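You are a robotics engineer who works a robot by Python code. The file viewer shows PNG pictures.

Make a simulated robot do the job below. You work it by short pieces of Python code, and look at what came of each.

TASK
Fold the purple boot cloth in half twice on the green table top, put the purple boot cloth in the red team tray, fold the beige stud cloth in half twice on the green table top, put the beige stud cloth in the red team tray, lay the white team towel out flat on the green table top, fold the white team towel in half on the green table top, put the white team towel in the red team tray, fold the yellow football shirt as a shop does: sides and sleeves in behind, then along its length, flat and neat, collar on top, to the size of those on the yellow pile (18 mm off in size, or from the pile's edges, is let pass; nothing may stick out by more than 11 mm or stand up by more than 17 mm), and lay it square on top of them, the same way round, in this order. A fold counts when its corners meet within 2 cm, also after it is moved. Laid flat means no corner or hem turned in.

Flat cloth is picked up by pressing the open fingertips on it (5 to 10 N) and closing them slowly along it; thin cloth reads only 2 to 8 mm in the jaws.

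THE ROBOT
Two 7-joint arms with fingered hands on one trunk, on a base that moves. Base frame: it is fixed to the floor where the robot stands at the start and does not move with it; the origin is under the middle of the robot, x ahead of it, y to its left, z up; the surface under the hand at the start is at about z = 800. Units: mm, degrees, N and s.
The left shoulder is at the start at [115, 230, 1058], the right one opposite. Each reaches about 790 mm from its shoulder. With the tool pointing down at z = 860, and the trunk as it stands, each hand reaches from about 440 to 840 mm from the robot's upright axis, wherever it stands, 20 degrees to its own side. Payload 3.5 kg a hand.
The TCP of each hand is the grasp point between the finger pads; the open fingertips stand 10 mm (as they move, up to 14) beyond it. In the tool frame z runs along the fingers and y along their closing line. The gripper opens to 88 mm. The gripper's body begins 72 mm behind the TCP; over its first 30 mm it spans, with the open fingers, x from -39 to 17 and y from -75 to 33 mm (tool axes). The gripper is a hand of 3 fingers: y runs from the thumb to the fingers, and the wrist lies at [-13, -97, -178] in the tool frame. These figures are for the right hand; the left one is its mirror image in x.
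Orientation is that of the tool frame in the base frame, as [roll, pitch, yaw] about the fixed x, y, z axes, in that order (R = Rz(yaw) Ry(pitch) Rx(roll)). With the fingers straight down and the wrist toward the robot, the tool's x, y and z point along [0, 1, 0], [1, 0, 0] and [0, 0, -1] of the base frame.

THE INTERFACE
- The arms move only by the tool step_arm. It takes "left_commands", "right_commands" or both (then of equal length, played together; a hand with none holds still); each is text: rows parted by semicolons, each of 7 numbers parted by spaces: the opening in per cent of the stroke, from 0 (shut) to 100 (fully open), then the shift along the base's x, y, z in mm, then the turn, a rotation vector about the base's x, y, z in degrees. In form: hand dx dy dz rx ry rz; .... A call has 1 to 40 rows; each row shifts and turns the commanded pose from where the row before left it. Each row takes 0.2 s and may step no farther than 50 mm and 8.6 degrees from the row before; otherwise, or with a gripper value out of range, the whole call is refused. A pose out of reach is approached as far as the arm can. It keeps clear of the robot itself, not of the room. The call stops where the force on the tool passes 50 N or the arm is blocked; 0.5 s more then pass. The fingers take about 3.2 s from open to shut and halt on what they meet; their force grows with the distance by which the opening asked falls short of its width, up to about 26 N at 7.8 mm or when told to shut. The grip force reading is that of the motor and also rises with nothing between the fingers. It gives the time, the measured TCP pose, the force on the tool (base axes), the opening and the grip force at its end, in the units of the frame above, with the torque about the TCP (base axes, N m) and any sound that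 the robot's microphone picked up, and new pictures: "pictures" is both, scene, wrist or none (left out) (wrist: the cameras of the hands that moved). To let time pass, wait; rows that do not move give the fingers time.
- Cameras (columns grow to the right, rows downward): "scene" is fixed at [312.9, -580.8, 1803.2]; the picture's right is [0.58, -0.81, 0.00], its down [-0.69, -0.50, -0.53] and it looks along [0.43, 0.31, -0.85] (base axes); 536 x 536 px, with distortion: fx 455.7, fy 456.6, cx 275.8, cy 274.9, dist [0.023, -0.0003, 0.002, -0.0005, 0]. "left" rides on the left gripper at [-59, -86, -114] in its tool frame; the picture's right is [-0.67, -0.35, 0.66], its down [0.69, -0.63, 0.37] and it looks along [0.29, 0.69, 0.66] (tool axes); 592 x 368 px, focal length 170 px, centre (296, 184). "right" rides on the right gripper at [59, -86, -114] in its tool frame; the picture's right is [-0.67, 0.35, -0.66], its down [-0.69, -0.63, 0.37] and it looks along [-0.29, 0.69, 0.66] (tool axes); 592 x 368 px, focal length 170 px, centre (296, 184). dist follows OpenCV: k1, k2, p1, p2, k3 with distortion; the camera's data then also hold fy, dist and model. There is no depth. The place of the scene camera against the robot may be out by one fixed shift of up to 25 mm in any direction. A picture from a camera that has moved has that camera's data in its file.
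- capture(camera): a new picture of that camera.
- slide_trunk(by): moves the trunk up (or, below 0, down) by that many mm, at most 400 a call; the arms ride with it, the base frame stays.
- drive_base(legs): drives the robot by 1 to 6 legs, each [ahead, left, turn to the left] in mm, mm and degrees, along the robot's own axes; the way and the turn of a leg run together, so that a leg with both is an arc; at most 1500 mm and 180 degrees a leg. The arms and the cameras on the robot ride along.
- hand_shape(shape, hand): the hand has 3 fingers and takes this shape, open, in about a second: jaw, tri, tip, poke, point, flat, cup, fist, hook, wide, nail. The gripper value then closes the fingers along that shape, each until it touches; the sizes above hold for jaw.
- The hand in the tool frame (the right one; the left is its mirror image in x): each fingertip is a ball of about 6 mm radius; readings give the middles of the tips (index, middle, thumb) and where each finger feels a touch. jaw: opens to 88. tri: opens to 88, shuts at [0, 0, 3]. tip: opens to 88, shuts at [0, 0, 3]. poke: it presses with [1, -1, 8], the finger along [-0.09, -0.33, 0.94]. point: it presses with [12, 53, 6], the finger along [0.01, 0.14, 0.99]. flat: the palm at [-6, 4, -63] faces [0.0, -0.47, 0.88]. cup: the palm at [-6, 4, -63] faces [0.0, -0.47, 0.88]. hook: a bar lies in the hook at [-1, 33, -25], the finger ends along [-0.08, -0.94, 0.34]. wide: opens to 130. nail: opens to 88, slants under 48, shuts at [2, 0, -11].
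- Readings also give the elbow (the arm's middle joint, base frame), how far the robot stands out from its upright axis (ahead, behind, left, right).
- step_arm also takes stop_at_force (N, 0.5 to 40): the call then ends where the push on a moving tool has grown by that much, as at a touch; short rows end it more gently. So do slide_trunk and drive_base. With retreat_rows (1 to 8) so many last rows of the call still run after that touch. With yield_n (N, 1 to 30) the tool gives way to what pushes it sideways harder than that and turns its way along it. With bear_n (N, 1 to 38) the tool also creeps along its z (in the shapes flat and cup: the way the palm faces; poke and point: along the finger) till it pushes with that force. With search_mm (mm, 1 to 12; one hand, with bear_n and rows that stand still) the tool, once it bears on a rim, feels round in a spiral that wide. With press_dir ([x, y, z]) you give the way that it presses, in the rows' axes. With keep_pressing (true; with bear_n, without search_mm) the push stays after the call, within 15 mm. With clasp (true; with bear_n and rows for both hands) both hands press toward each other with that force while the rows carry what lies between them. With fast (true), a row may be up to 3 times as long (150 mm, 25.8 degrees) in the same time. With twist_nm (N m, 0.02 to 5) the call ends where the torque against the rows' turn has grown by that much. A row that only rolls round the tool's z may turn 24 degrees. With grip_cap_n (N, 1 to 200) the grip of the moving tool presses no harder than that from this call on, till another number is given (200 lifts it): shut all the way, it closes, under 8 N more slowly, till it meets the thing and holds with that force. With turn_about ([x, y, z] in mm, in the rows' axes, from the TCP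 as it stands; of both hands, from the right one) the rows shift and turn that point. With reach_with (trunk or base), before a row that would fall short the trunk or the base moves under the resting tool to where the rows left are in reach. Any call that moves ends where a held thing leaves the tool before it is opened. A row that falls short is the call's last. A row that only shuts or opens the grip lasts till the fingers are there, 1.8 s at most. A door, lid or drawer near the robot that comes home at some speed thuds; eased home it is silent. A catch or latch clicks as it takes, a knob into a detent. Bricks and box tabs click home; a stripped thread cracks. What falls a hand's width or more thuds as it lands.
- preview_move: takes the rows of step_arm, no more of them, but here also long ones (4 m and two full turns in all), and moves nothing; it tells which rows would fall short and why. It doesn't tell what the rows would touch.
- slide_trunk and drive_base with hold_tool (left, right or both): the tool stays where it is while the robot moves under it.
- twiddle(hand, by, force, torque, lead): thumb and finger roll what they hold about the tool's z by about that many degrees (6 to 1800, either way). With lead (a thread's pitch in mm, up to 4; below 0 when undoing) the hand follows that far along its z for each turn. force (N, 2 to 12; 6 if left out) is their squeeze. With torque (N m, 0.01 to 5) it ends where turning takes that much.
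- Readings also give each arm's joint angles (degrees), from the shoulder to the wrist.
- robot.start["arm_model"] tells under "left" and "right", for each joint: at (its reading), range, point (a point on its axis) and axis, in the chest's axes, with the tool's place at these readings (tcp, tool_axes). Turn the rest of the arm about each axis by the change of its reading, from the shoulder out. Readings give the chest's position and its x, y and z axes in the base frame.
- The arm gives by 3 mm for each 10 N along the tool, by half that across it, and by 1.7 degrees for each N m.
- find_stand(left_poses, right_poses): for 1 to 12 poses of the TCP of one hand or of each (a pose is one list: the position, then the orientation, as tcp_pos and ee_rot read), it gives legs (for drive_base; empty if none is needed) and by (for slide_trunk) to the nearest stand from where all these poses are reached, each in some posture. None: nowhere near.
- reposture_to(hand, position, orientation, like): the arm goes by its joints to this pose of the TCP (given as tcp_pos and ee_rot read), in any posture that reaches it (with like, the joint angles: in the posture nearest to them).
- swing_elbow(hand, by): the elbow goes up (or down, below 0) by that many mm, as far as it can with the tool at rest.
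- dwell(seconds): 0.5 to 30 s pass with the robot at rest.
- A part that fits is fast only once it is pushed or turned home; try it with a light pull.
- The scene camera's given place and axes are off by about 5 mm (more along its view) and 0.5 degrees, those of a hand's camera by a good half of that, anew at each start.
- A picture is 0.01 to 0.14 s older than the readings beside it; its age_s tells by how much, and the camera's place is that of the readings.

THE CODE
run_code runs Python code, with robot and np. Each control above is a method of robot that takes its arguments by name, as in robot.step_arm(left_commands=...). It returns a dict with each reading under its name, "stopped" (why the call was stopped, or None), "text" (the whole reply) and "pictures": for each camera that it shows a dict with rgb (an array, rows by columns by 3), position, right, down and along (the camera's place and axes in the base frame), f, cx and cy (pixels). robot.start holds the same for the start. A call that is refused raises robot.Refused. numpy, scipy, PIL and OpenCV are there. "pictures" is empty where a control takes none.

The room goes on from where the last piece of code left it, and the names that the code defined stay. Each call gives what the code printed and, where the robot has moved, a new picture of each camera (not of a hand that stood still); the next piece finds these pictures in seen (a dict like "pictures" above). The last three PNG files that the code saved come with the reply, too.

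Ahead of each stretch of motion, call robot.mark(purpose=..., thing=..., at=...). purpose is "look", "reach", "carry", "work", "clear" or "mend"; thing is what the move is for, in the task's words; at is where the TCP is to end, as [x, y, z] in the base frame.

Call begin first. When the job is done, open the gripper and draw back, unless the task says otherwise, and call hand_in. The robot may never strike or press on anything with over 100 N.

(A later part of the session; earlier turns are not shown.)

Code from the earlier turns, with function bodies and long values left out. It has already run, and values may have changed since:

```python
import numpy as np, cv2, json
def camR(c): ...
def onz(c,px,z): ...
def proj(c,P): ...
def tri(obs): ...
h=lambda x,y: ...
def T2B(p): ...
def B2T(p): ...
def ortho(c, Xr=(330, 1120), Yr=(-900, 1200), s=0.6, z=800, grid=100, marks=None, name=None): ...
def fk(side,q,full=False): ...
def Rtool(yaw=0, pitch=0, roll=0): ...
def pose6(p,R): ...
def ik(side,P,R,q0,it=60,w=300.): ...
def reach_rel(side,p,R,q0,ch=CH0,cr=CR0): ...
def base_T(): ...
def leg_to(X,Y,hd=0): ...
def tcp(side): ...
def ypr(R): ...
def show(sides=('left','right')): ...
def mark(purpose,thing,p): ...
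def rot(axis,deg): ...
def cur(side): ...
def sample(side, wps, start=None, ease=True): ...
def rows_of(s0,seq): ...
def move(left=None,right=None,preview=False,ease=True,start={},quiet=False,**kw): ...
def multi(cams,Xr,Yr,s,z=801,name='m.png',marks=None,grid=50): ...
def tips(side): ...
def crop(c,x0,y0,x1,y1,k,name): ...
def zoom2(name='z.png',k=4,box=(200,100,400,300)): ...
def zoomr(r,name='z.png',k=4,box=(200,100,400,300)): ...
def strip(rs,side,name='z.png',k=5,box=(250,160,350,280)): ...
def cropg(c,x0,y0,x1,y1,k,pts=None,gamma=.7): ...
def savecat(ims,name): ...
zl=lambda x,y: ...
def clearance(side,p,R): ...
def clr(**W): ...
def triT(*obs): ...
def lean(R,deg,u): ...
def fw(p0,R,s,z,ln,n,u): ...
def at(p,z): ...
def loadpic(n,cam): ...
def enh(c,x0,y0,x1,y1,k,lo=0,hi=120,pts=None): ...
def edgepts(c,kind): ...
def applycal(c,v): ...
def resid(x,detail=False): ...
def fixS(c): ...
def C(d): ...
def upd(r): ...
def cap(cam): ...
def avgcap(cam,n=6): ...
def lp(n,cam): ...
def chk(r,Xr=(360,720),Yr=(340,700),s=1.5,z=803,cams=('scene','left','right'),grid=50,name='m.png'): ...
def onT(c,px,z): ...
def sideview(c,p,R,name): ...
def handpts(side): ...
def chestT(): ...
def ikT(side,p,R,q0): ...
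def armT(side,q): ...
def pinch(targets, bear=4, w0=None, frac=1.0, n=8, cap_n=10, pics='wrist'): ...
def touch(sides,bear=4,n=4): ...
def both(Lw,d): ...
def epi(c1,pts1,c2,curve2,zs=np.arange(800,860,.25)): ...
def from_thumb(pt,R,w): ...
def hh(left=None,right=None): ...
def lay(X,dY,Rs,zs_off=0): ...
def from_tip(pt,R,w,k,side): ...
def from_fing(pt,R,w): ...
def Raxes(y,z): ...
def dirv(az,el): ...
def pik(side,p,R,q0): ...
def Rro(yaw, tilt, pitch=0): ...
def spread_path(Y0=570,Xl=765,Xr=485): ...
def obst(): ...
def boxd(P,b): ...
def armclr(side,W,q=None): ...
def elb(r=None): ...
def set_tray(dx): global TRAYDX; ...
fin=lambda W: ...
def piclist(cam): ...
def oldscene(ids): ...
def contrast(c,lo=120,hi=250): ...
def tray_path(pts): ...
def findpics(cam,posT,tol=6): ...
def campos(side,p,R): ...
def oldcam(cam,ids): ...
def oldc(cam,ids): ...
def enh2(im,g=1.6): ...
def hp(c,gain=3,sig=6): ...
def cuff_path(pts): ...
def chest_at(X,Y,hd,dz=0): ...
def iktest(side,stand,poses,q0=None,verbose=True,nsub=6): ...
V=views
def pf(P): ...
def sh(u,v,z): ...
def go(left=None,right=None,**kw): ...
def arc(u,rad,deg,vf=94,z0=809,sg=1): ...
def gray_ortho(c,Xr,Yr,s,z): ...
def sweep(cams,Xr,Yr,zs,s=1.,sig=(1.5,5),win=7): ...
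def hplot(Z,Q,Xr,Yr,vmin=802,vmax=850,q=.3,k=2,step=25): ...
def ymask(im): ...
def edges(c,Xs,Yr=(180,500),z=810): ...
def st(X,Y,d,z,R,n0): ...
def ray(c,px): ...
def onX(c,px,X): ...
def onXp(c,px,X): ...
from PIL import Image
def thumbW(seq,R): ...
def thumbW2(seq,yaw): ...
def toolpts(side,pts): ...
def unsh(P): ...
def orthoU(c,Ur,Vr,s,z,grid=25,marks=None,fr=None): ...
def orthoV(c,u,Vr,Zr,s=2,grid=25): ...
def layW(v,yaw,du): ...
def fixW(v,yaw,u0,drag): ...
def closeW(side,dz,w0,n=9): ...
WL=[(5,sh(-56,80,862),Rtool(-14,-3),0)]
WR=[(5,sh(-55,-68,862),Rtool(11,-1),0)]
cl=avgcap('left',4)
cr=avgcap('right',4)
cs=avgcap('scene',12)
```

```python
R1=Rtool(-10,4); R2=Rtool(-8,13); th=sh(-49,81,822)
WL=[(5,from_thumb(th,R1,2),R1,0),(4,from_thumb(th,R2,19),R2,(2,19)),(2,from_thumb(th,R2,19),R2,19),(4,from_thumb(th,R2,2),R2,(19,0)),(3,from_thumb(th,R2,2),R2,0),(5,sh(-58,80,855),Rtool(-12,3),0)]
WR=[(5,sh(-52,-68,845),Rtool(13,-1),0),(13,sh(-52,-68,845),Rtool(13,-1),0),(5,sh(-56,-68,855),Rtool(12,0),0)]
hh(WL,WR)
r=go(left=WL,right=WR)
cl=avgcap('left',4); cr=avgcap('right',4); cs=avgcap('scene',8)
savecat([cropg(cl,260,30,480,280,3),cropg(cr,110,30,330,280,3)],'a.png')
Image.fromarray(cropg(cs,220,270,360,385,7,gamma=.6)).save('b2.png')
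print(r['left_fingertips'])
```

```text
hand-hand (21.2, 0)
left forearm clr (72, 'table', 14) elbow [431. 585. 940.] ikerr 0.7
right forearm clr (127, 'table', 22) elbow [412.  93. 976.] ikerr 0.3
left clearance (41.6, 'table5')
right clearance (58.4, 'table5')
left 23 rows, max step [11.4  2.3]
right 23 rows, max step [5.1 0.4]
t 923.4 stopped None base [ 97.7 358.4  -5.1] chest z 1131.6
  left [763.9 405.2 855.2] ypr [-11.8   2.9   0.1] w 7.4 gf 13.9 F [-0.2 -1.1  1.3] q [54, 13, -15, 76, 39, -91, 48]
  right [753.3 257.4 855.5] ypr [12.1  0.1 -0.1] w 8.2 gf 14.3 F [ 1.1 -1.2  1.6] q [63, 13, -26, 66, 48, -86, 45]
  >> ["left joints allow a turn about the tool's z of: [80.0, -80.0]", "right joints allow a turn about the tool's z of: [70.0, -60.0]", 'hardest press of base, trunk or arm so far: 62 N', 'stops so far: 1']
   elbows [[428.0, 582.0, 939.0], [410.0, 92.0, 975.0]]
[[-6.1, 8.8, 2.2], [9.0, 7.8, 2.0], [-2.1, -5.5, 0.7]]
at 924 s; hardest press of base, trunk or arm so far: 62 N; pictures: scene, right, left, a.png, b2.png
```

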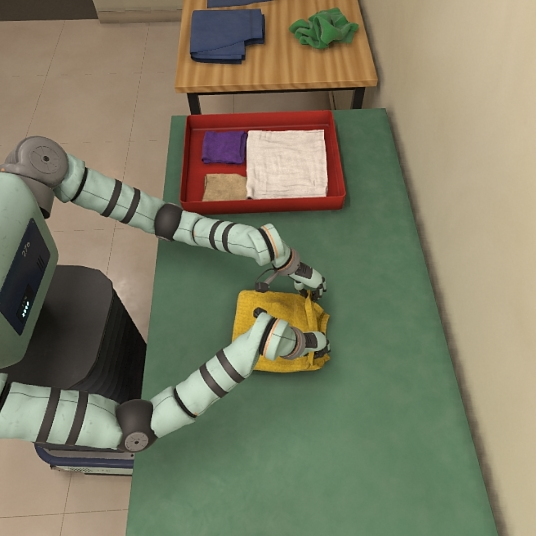

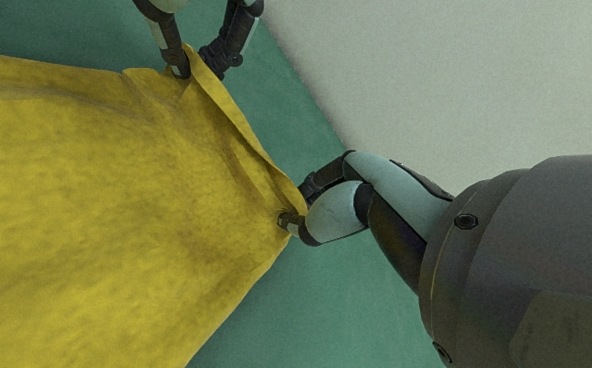

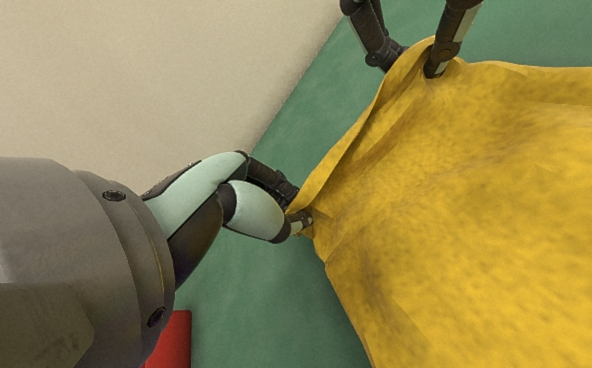

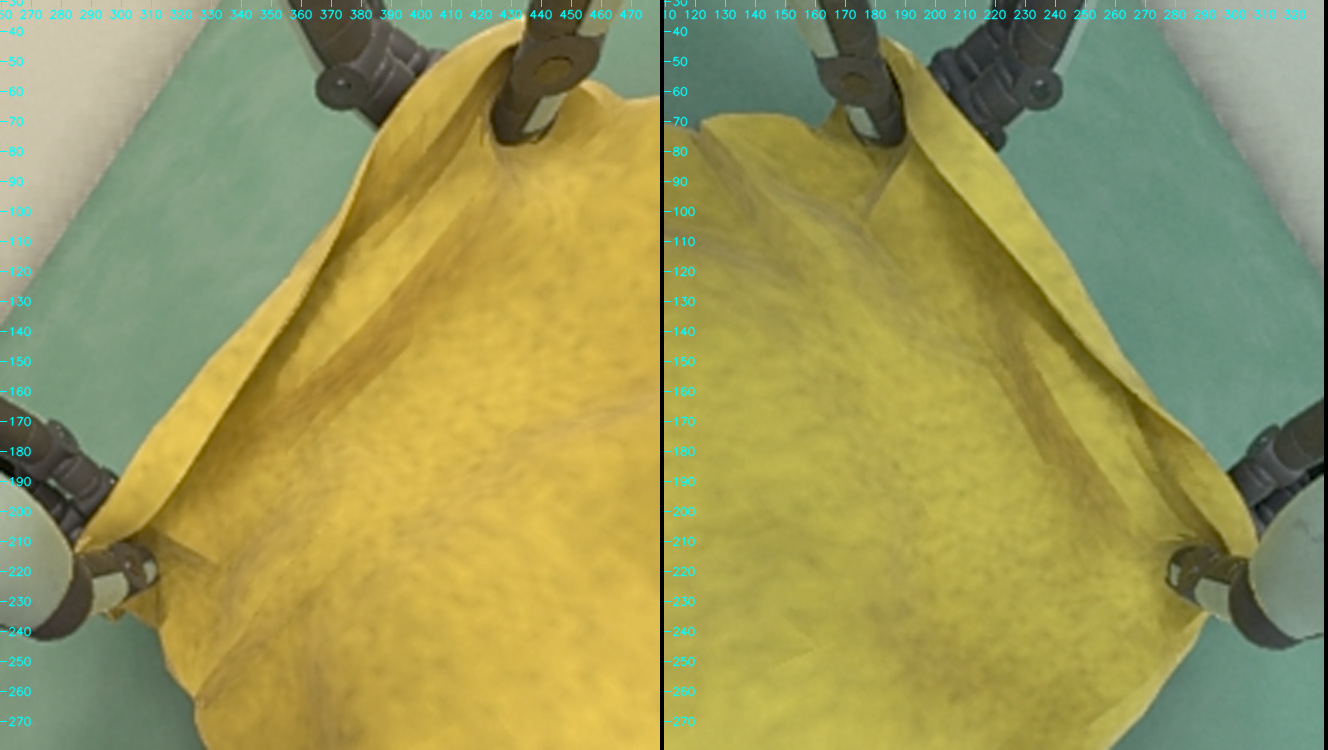

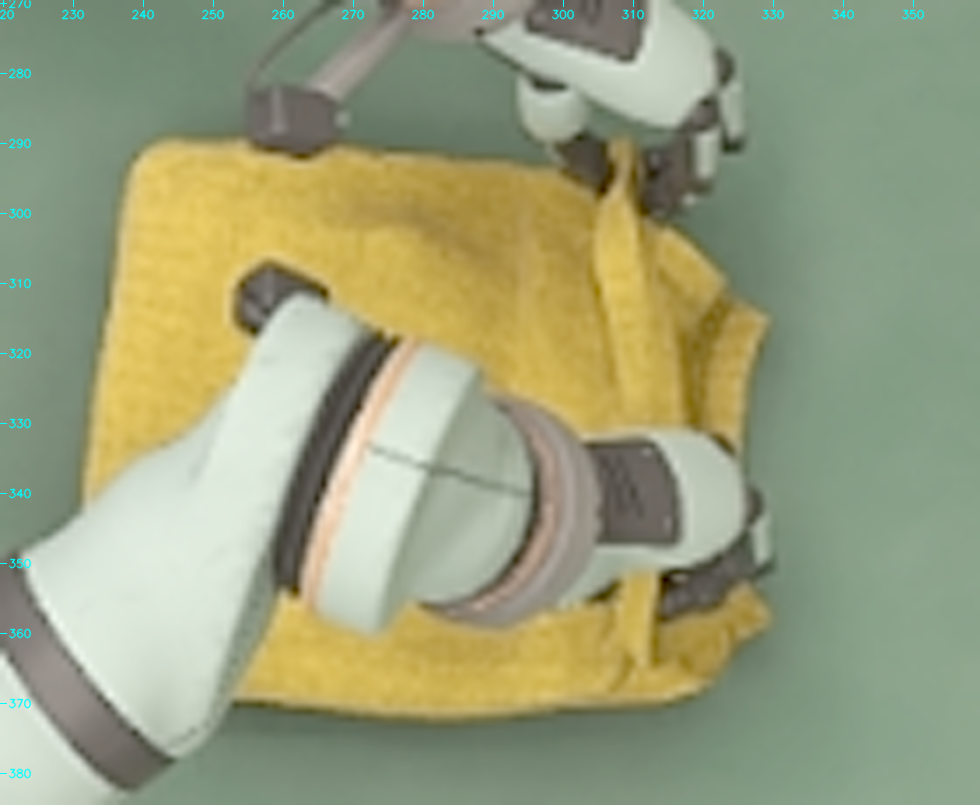

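```python
print(unsh(onT(cs,(329,315),807)),unsh(onT(cs,(329.5,356.5),807)))
WL=[(5,sh(-102,78,915),Rtool(-16,6),0),(4,sh(-165,76,973),Rtool(-18,13),0),(4,sh(-232,74,997),Rtool(-19,19),0),(4,sh(-283,73,981),Rtool(-19,22),0)]
WR=[(5,sh(-102,-68,913),Rtool(10,5),0),(4,sh(-165,-68,970),Rtool(9,13),0),(4,sh(-232,-68,993),Rtool(9,19),0),(4,sh(-280,-68,981),Rtool(9,22),0)]
hh(WL,WR)
for s,W in (('left',WL),('right',WR)): print(armclr(s,W))
move(left=WL,right=WR,preview=True);
```

```text
(-4.6, 53.1) (-6.1, -55.0)
hand-hand (22.5, 0)
((22, 'table', 14), array([264., 466., 862.]), array([  26.,  -20.,   -9.,  141.,   27., -123.,   30.]), 13.5)
((46, 'table', 15), array([316.,  81., 878.]), array([  39.,   11.,  -31.,  139.,   44., -132.,   79.]), 1.0)
left 17 rows, max step [22.9  1.8]
right 17 rows, max step [22.7  2. ]
left hand would fall short: row 17 (row 17: joint 4 at its end (1 is at the shoulder); short by 3.0 mm and 0.0 degrees; the last pose is in reach with the trunk moved by -50.0 mm; with reach_with the robot looks for a place from which the rows are in reach)
left fingertips at the last pose, as now bent (base frame): [[661.0, -173.0, 982.0], [675.0, -168.0, 981.0], [660.0, -159.0, 978.0]]
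right fingertips at the last pose, as now bent (base frame): [[555.0, -246.0, 981.0], [546.0, -255.0, 982.0], [544.0, -239.0, 979.0]]
at 924 s; hardest press of base, trunk or arm so far: 62 N; pictures: scene
```

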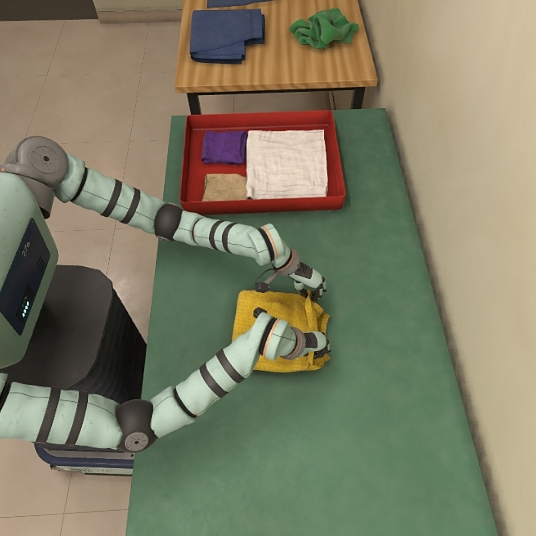

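```python
WL=[(5,sh(-102,78,915),Rtool(-16,4),0),(4,sh(-165,76,973),Rtool(-18,6),0),(4,sh(-232,74,997),Rtool(-20,7),0),(4,sh(-278,73,983),Rtool(-20,7),0)]
WR=[(5,sh(-102,-68,913),Rtool(10,3),0),(4,sh(-165,-68,970),Rtool(9,6),0),(4,sh(-232,-68,993),Rtool(10,7),0),(4,sh(-276,-68,982),Rtool(10,7),0)]
hh(WL,WR)
ok=True
for s,W in (('left',WL),('right',WR)):
    a=armclr(s,W); print(a); ok&=a[0][0]>=25 and a[3]<2
r=move(left=WL,right=WR,preview=True)
if ok and 'every row is in reach' in r['text']:
    mark('mend','yellow football shirt',WL[-1][1])
    r=go(left=WL,right=WR)
    cl=avgcap('left',4); cr=avgcap('right',4); cs=avgcap('scene',8); V['apex2']=(cl,cr,cs)
    savecat([orthoV(c,-270,(-140,140),(790,1020),2.5) for c in (cl,cr)],'a.png')
    Image.fromarray(cropg(cs,190,250,350,385,6,gamma=.6)).save('b2.png')
```

```text
hand-hand (22.2, 0)
((50, 'table', 12), array([314., 455., 887.]), array([  38.,  -20.,   -2.,  136.,   54., -161.,   57.]), 2.6)
((56, 'table', 14), array([361.,  84., 914.]), array([  49.,   12.,  -26.,  131.,   84., -161.,  106.]), 1.0)
left 17 rows, max step [22.9  0.9]
right 17 rows, max step [22.7  0.8]
every row is in reach
left fingertips at the last pose, as now bent (base frame): [[663.0, -177.0, 981.0], [677.0, -172.0, 980.0], [663.0, -163.0, 981.0]]
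right fingertips at the last pose, as now bent (base frame): [[558.0, -248.0, 980.0], [549.0, -258.0, 981.0], [546.0, -242.0, 981.0]]
at 924 s; hardest press of base, trunk or arm so far: 62 N; pictures: scene
```

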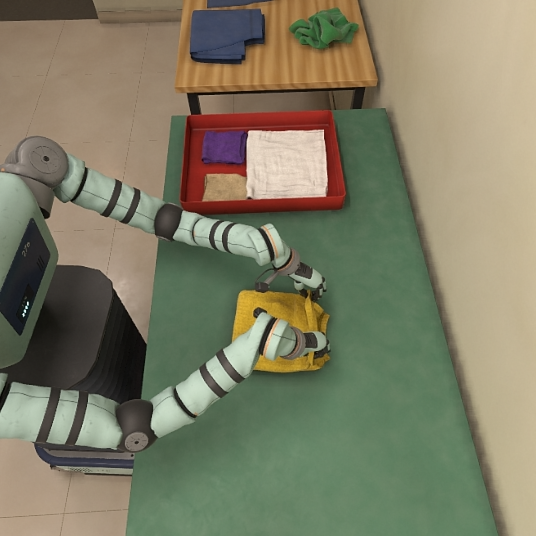

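```python
WL=[(5,sh(-102,78,915),Rtool(-16,5),0),(4,sh(-165,76,973),Rtool(-18,9),0),(4,sh(-232,74,997),Rtool(-19,12),0),(4,sh(-276,73,984),Rtool(-19,13),0)]
WR=[(5,sh(-102,-68,913),Rtool(10,4),0),(4,sh(-165,-68,970),Rtool(9,9),0),(4,sh(-232,-68,993),Rtool(9,13),0),(4,sh(-275,-68,982),Rtool(9,15),0)]
hh(WL,WR)
ok=True
for s,W in (('left',WL),('right',WR)):
    a=armclr(s,W); print(a); ok&=a[0][0]>=25 and a[3]<3
r=move(left=WL,right=WR,preview=True)
if ok and 'every row is in reach' in r['text']:
    mark('mend','yellow football shirt',WL[-1][1])
    r=go(left=WL,right=WR)
    cl=avgcap('left',4); cr=avgcap('right',4); cs=avgcap('scene',8); V['apex2']=(cl,cr,cs)
    savecat([orthoV(c,-270,(-140,140),(790,1020),2.5) for c in (cl,cr)],'a.png')
    Image.fromarray(cropg(cs,190,250,350,385,6,gamma=.6)).save('b2.png')
```

```text
hand-hand (22.3, 0)
((26, 'table', 16), array([339., 538., 869.]), array([  37.,   -2.,  -11.,  139.,   61., -153.,   72.]), 1.0)
((46, 'table', 16), array([329., 106., 886.]), array([  42.,    6.,  -26.,  135.,   57., -146.,   85.]), 1.0)
left 17 rows, max step [22.9  1.1]
right 17 rows, max step [22.7  1.3]
every row is in reach
left fingertips at the last pose, as now bent (base frame): [[664.0, -179.0, 983.0], [678.0, -174.0, 982.0], [664.0, -165.0, 981.0]]
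right fingertips at the last pose, as now bent (base frame): [[558.0, -250.0, 981.0], [549.0, -259.0, 982.0], [546.0, -243.0, 980.0]]
left forearm clr (26, 'table', 16) elbow [339. 538. 869.] ikerr 1.0
right forearm clr (46, 'table', 16) elbow [329. 106. 886.] ikerr 1.0
left clearance (75.2, 'table5')
right clearance (74.0, 'table5')
left 17 rows, max step [22.9  1.1]
right 17 rows, max step [22.7  1.3]
t 927.5 stopped None base [ 97.7 358.4  -5.1] chest z 1131.5
  left [546.5 417.  983.5] ypr [-19.1  13.1  -0.4] w 7.4 gf 13.6 F [-1.1 -1.   0.6] q [41, 16, -18, 140, 74, -150, 90]
  right [534.4 276.3 981.5] ypr [ 9.  14.8  0.2] w 8.2 gf 14.5 F [-0.2 -0.9  1.9] q [46, 13, -30, 135, 64, -146, 94]
  >> ["left joints allow a turn about the tool's z of: [320.0, -10.0]", "right joints allow a turn about the tool's z of: [30.0, -320.0]", 'hardest press of base, trunk or arm so far: 62 N', 'stops so far: 1']
   elbows [[376.0, 617.0, 892.0], [346.0, 74.0, 903.0]]
at 928 s; hardest press of base, trunk or arm so far: 62 N; pictures: scene, right, left, a.png, b2.png
```

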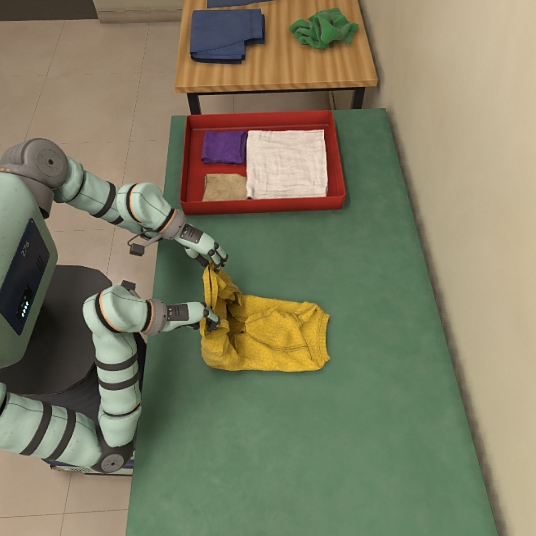

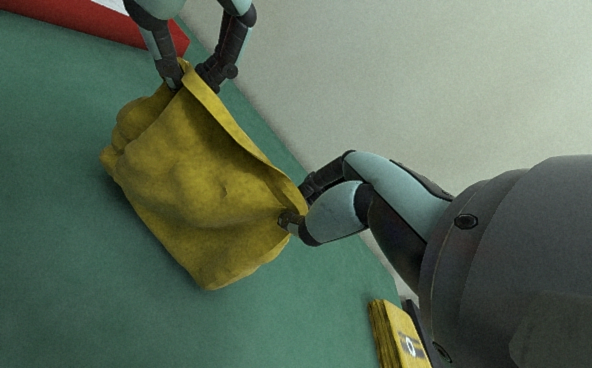

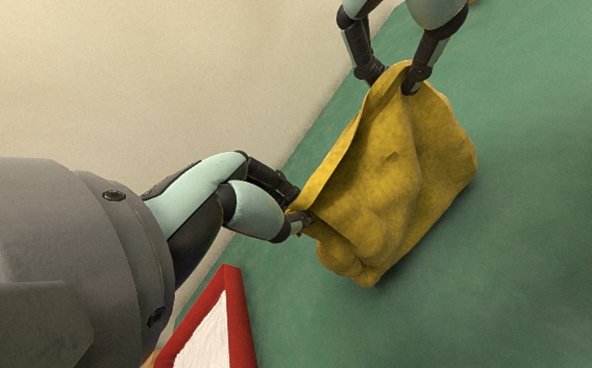

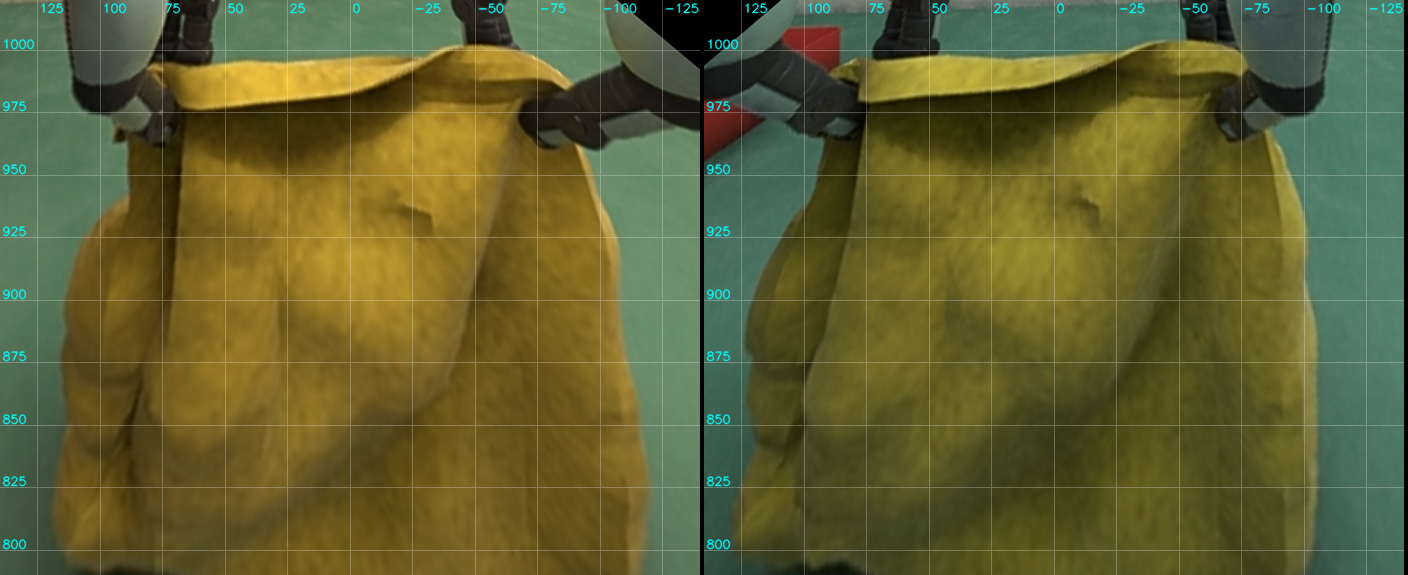

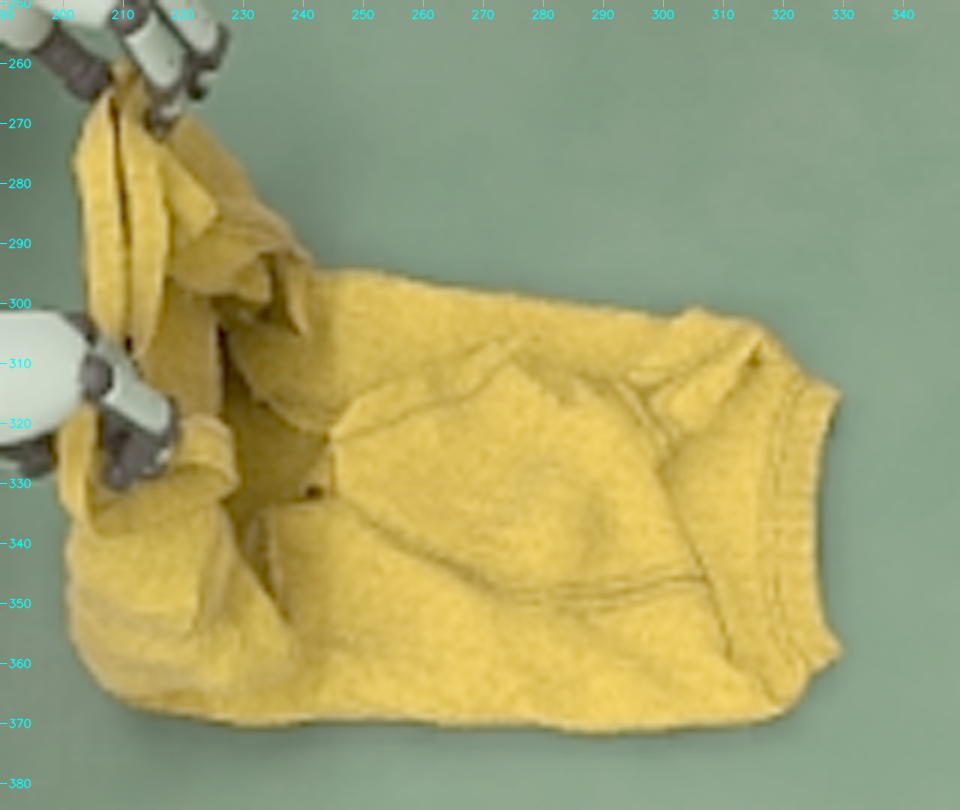

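```python
for nm,a,b in (('L corner',(366,286),(99,158)),('R corner',(477,168),(209,290))):
    P,res=triT((cl,a),(cr,b)); print(nm,P,unsh(P),res)
for z in (812,):
    print(z,[unsh(onT(cl,p,z)) for p in ((378,281),(405,252),(435,216),(465,187))],[unsh(onT(cr,p,z)) for p in ((108,172),(135,212),(165,249),(200,286))])
savecat([cropg(cl,280,45,490,300,4),cropg(cr,90,45,320,300,4)],'a.png')
cs=avgcap('scene',16)
Image.fromarray(orthoU(cs,(-340,20),(-130,190),3,812)).save('b2.png')
```

```text
L corner [542.5, 453.3, 831.9] (-283.0, 108.5) [[0.7, 0.7], [1.2, -0.4]]
R corner [523.3, 251.4, 820.2] (-284.6, -94.3) [[-1.1, -0.4], [-0.8, 0.8]]
812 [(-279.8, 96.5), (-281.9, 42.6), (-281.2, -18.9), (-285.8, -69.3)] [(-277.6, 99.5), (-284.1, 39.2), (-286.1, -19.3), (-284.2, -83.8)]
at 928 s; hardest press of base, trunk or arm so far: 62 N; pictures: a.png, b2.png
```

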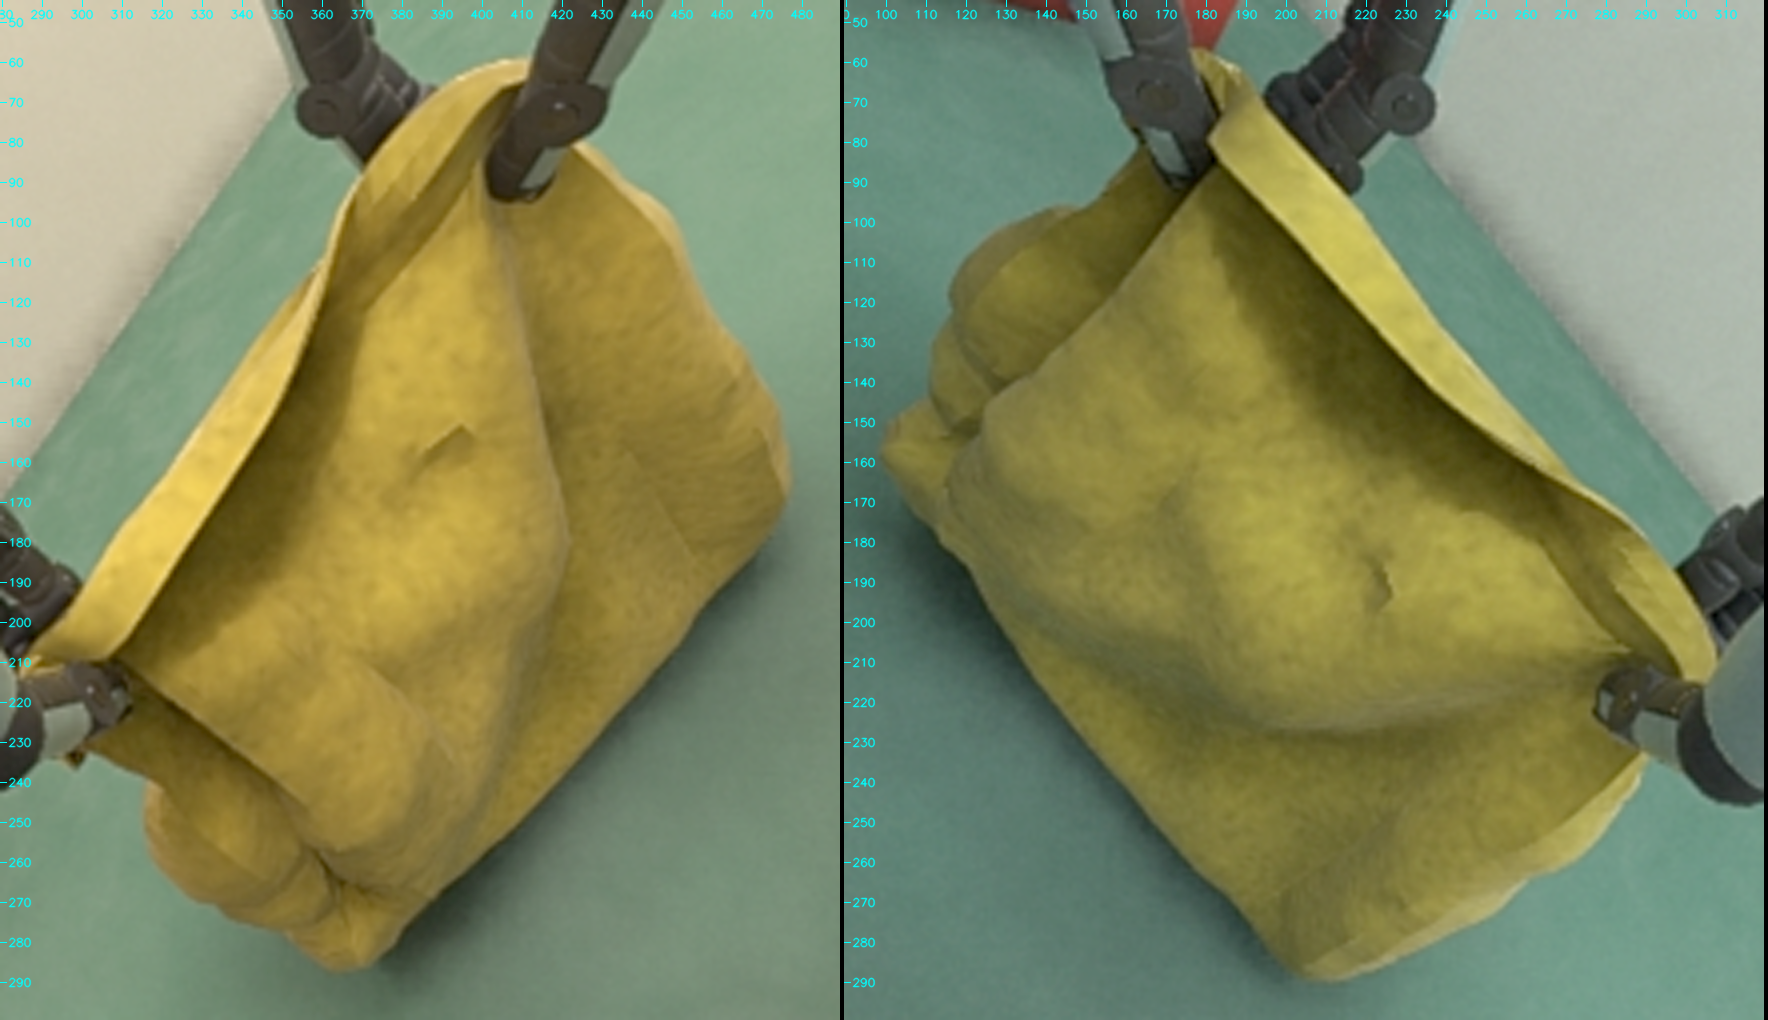

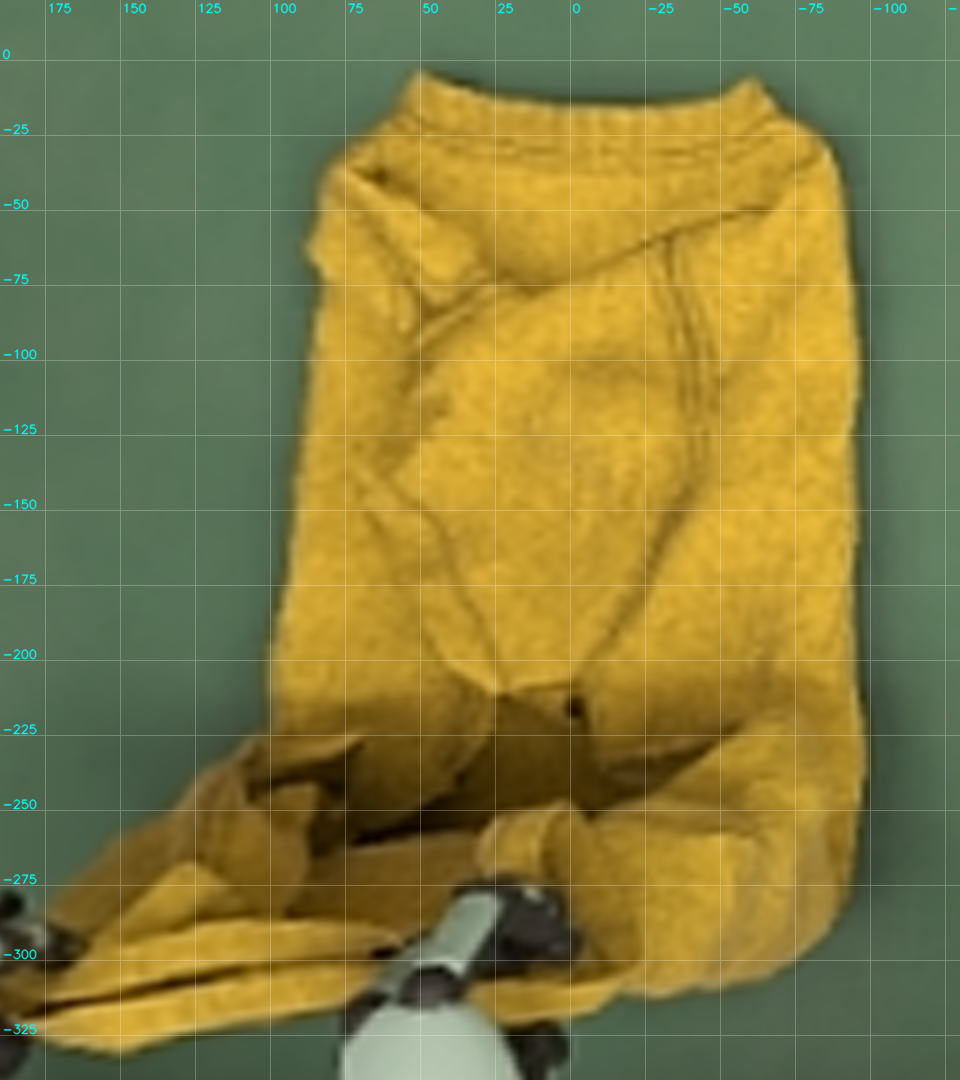

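```python
WL=[(4,sh(-252,58,1003),Rtool(-23,12),0),(3,sh(-210,53,989),Rtool(-24,9),0),(5,sh(-150,52,932),Rtool(-24,4),0),(5,sh(-96,55,868),Rtool(-24,0),0)]
WR=[(4,sh(-250,-66,999),Rtool(13,13),0),(3,sh(-207,-66,986),Rtool(14,9),0),(5,sh(-146,-66,930),Rtool(14,4),0),(5,sh(-92,-67,867),Rtool(14,0),0)]
c=hh(WL,WR)
ok=c>8
for s,W in (('left',WL),('right',WR)):
    a=armclr(s,W); print(a); ok&=a[0][0]>=25 and a[3]<3
r=move(left=WL,right=WR,preview=True)
if ok and 'every row is in reach' in r['text']:
    mark('work','yellow football shirt',WL[-1][1])
    r=go(left=WL,right=WR)
    cl=avgcap('left',6); cr=avgcap('right',6); cs=avgcap('scene',8); V['prelay2']=(cl,cr,cs)
    savecat([orthoU(c,(-280,20),(-140,140),2,828) for c in (cs,cl,cr)],'a.png')
    Z,Q=sweep([cl,cr],(560,790),(220,460),np.arange(802,870,1.),s=2,sig=(1.2,5),win=9)
    Image.fromarray(hplot(Z,Q,(560,790),(220,460),vmax=860,k=3,step=15)).save('b2.png')
```

```text
hand-hand (18.6, 16)
((45, 'table', 0), array([430., 600., 941.]), array([ 54.,  16., -20.,  82.,  53., -97.,  45.]), 0.9)
((59, 'table', 0), array([398.,  74., 960.]), array([ 59.,  16., -28.,  78.,  53., -92.,  50.]), 0.9)
left 17 rows, max step [22.1  1.1]
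right 17 rows, max step [21.9  1.4]
every row is in reach
left fingertips at the last pose, as now bent (base frame): [[748.0, -339.0, 866.0], [763.0, -334.0, 865.0], [748.0, -324.0, 867.0]]
right fingertips at the last pose, as now bent (base frame): [[660.0, -401.0, 864.0], [652.0, -411.0, 865.0], [649.0, -396.0, 867.0]]
left forearm clr (45, 'table', 0) elbow [430. 600. 941.] ikerr 0.9
right forearm clr (59, 'table', 0) elbow [398.  74. 960.] ikerr 0.9
left clearance (82.0, 'table5')
right clearance (81.0, 'table5')
left 17 rows, max step [22.1  1.1]
right 17 rows, max step [21.9  1.4]
t 932.2 stopped None base [ 97.7 358.4  -5.1] chest z 1131.0
  left [723.9 383.4 868. ] ypr [-23.9  -0.    0.4] w 7.4 gf 14.1 F [ 1.2 -2.2  1.4] q [55, 18, -22, 84, 54, -97, 47]
  right [717.5 261.4 867.1] ypr [13.8  0.4  0.2] w 8.2 gf 14.5 F [-0.3 -0.7  2.2] q [59, 16, -28, 80, 52, -93, 51]
  >> ["left joints allow a turn about the tool's z of: [80.0, -70.0]", "right joints allow a turn about the tool's z of: [80.0, -80.0]", 'hardest press of base, trunk or arm so far: 62 N', 'stops so far: 1']
   elbows [[432.0, 606.0, 944.0], [396.0, 71.0, 957.0]]
at 932 s; hardest press of base, trunk or arm so far: 62 N; pictures: scene, right, left, a.png, b2.png
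```

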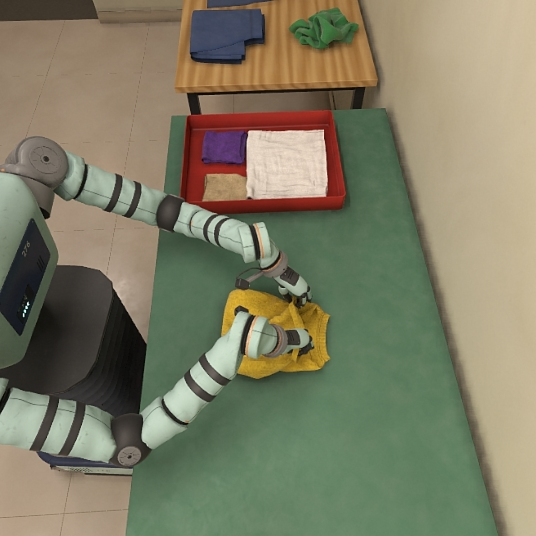

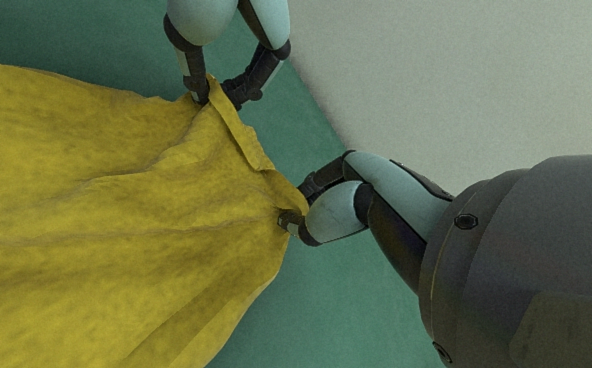

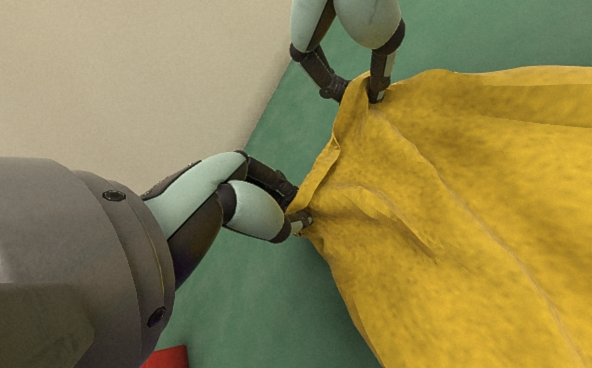

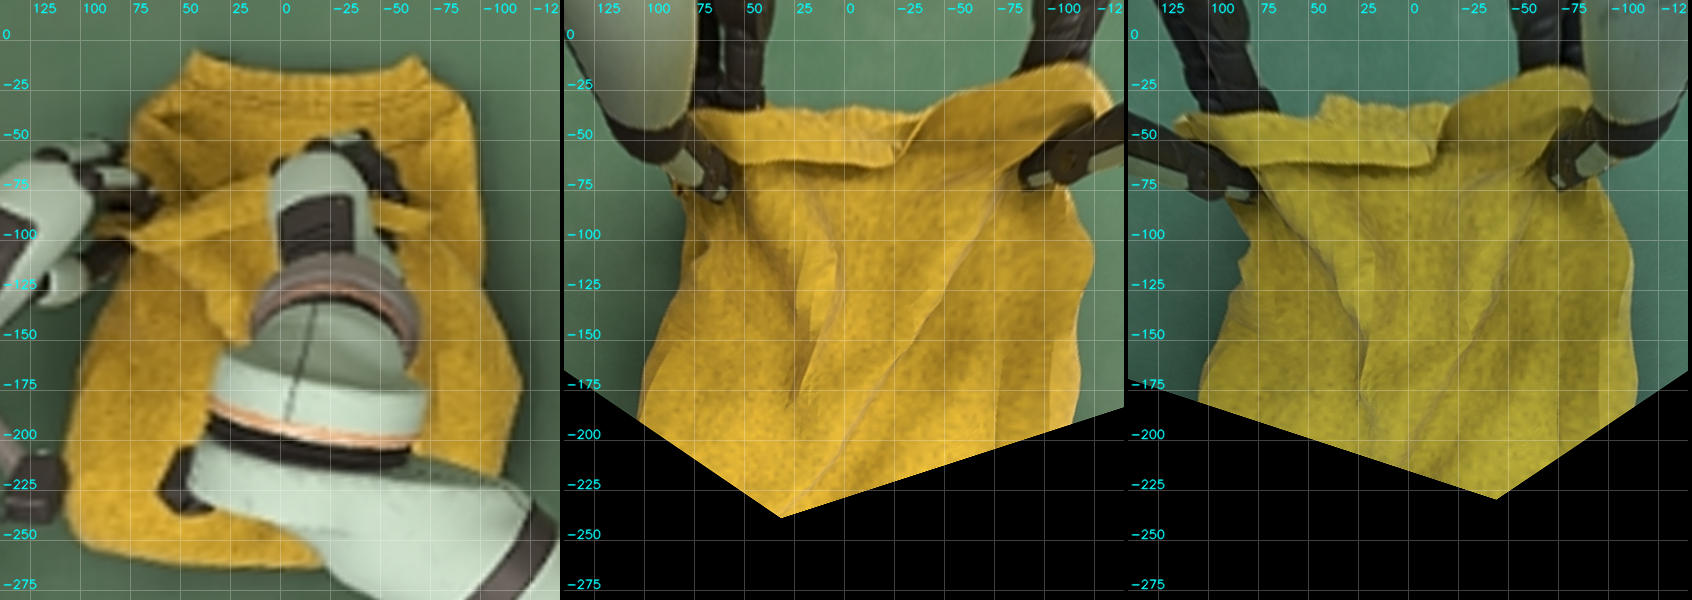

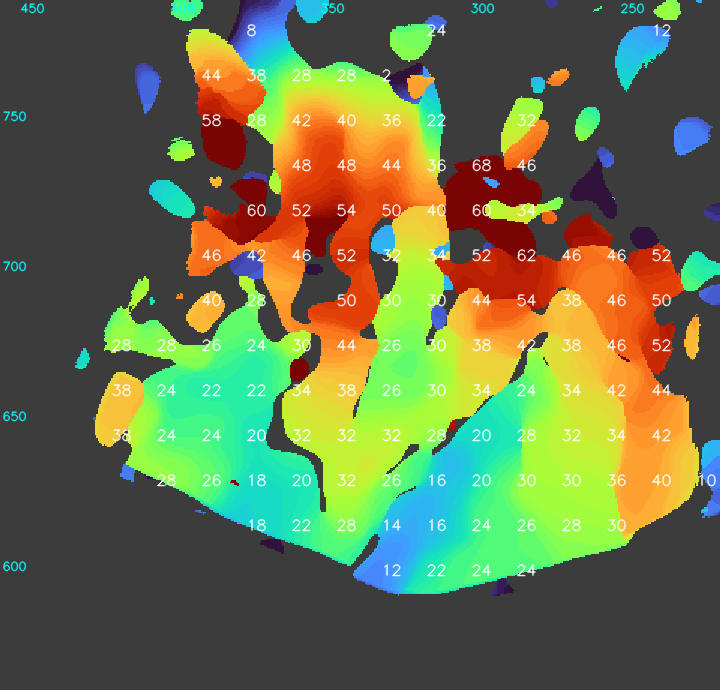

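```python
WL=[(5,sh(-140,64,950),Rtool(-21,7),0),(4,sh(-190,72,998),Rtool(-18,14),0),(4,sh(-238,75,1014),Rtool(-17,20),0)]
WR=[(5,sh(-138,-69,948),Rtool(11,7),0),(4,sh(-190,-71,995),Rtool(9,14),0),(4,sh(-238,-71,1010),Rtool(8,20),0)]
c=hh(WL,WR)
mark('mend','yellow football shirt',WL[-1][1])
r=go(left=WL,right=WR)
for s in ('left','right'):
    q=None
    for X in (40,-60,-160):
        o=iktest(s,(X,362,-5),[tcp(s)],q0=q); q=o[-1][1]
cl=avgcap('left',4); cr=avgcap('right',4); cs=avgcap('scene',8); V['apex3']=(cl,cr,cs)
savecat([orthoV(c,-245,(-140,140),(790,1040),2.5) for c in (cl,cr)],'a.png')
Image.fromarray(cropg(cs,190,250,350,385,6,gamma=.6)).save('b2.png')
```

```text
hand-hand (18.5, 0)
left forearm clr (58, 'table', 12) elbow [398. 623. 908.] ikerr 0.9
right forearm clr (67, 'table', 12) elbow [361.  73. 916.] ikerr 1.0
left clearance (89.2, 'table5')
right clearance (88.4, 'table5')
left 13 rows, max step [24.5  1.9]
right 13 rows, max step [24.5  1.8]
t 935.6 stopped None base [ 97.7 358.4  -5.1] chest z 1130.8
  left [ 584.4  416.5 1014. ] ypr [-17.1  19.8  -0.2] w 7.4 gf 14.0 F [-2.6  0.1 -0.8] q [45, 18, -16, 136, 63, -138, 81]
  right [ 571.8  270.8 1010.4] ypr [ 8.2 20.  -0.2] w 8.2 gf 14.2 F [ 0.3 -1.2 -0.2] q [50, 13, -26, 131, 56, -137, 84]
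  >> ["left joints allow a turn about the tool's z of: [320.0, -50.0]", "right joints allow a turn about the tool's z of: [40.0, -320.0]", 'hardest press of base, trunk or arm so far: 62 N', 'stops so far: 1']
   elbows [[397.0, 622.0, 908.0], [362.0, 76.0, 916.0]]
  left [ 584.  417. 1014.] [-17.1  19.8  -0.2] err 0.3 q [50, 22, -16, 123, 56, -121, 71] elb [359. 639. 930.] wr [ 444.  474. 1149.] (78, 'tray')
  left [ 584.  417. 1014.] [-17.1  19.8  -0.2] err 0.7 q [58, 24, -17, 100, 50, -99, 56] elb [290. 638. 969.] wr [ 443.  474. 1149.] (138, 'table')
  left [ 584.  417. 1014.] [-17.1  19.8  -0.2] err 0.0 q [71, 23, -18, 69, 47, -77, 40] elb [ 222.  610. 1027.] wr [ 444.  474. 1148.] (221, 'table')
  right [ 572.  271. 1010.] [ 8.2 20.  -0.2] err 0.4 q [54, 18, -25, 119, 52, -120, 76] elb [324.  58. 943.] wr [ 423.  237. 1145.] (101, 'table')
  right [ 572.  271. 1010.] [ 8.2 20.  -0.2] err 0.8 q [64, 20, -27, 94, 46, -97, 64] elb [256.  62. 989.] wr [ 423.  237. 1144.] (171, 'table')
  right [ 572.  271. 1010.] [ 8.2 20.  -0.2] err 0.1 q [78, 17, -29, 61, 42, -72, 48] elb [ 189.   99. 1052.] wr [ 423.  237. 1144.] (251, 'table')
at 936 s; hardest press of base, trunk or arm so far: 62 N; pictures: scene, right, left, a.png, b2.png
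```

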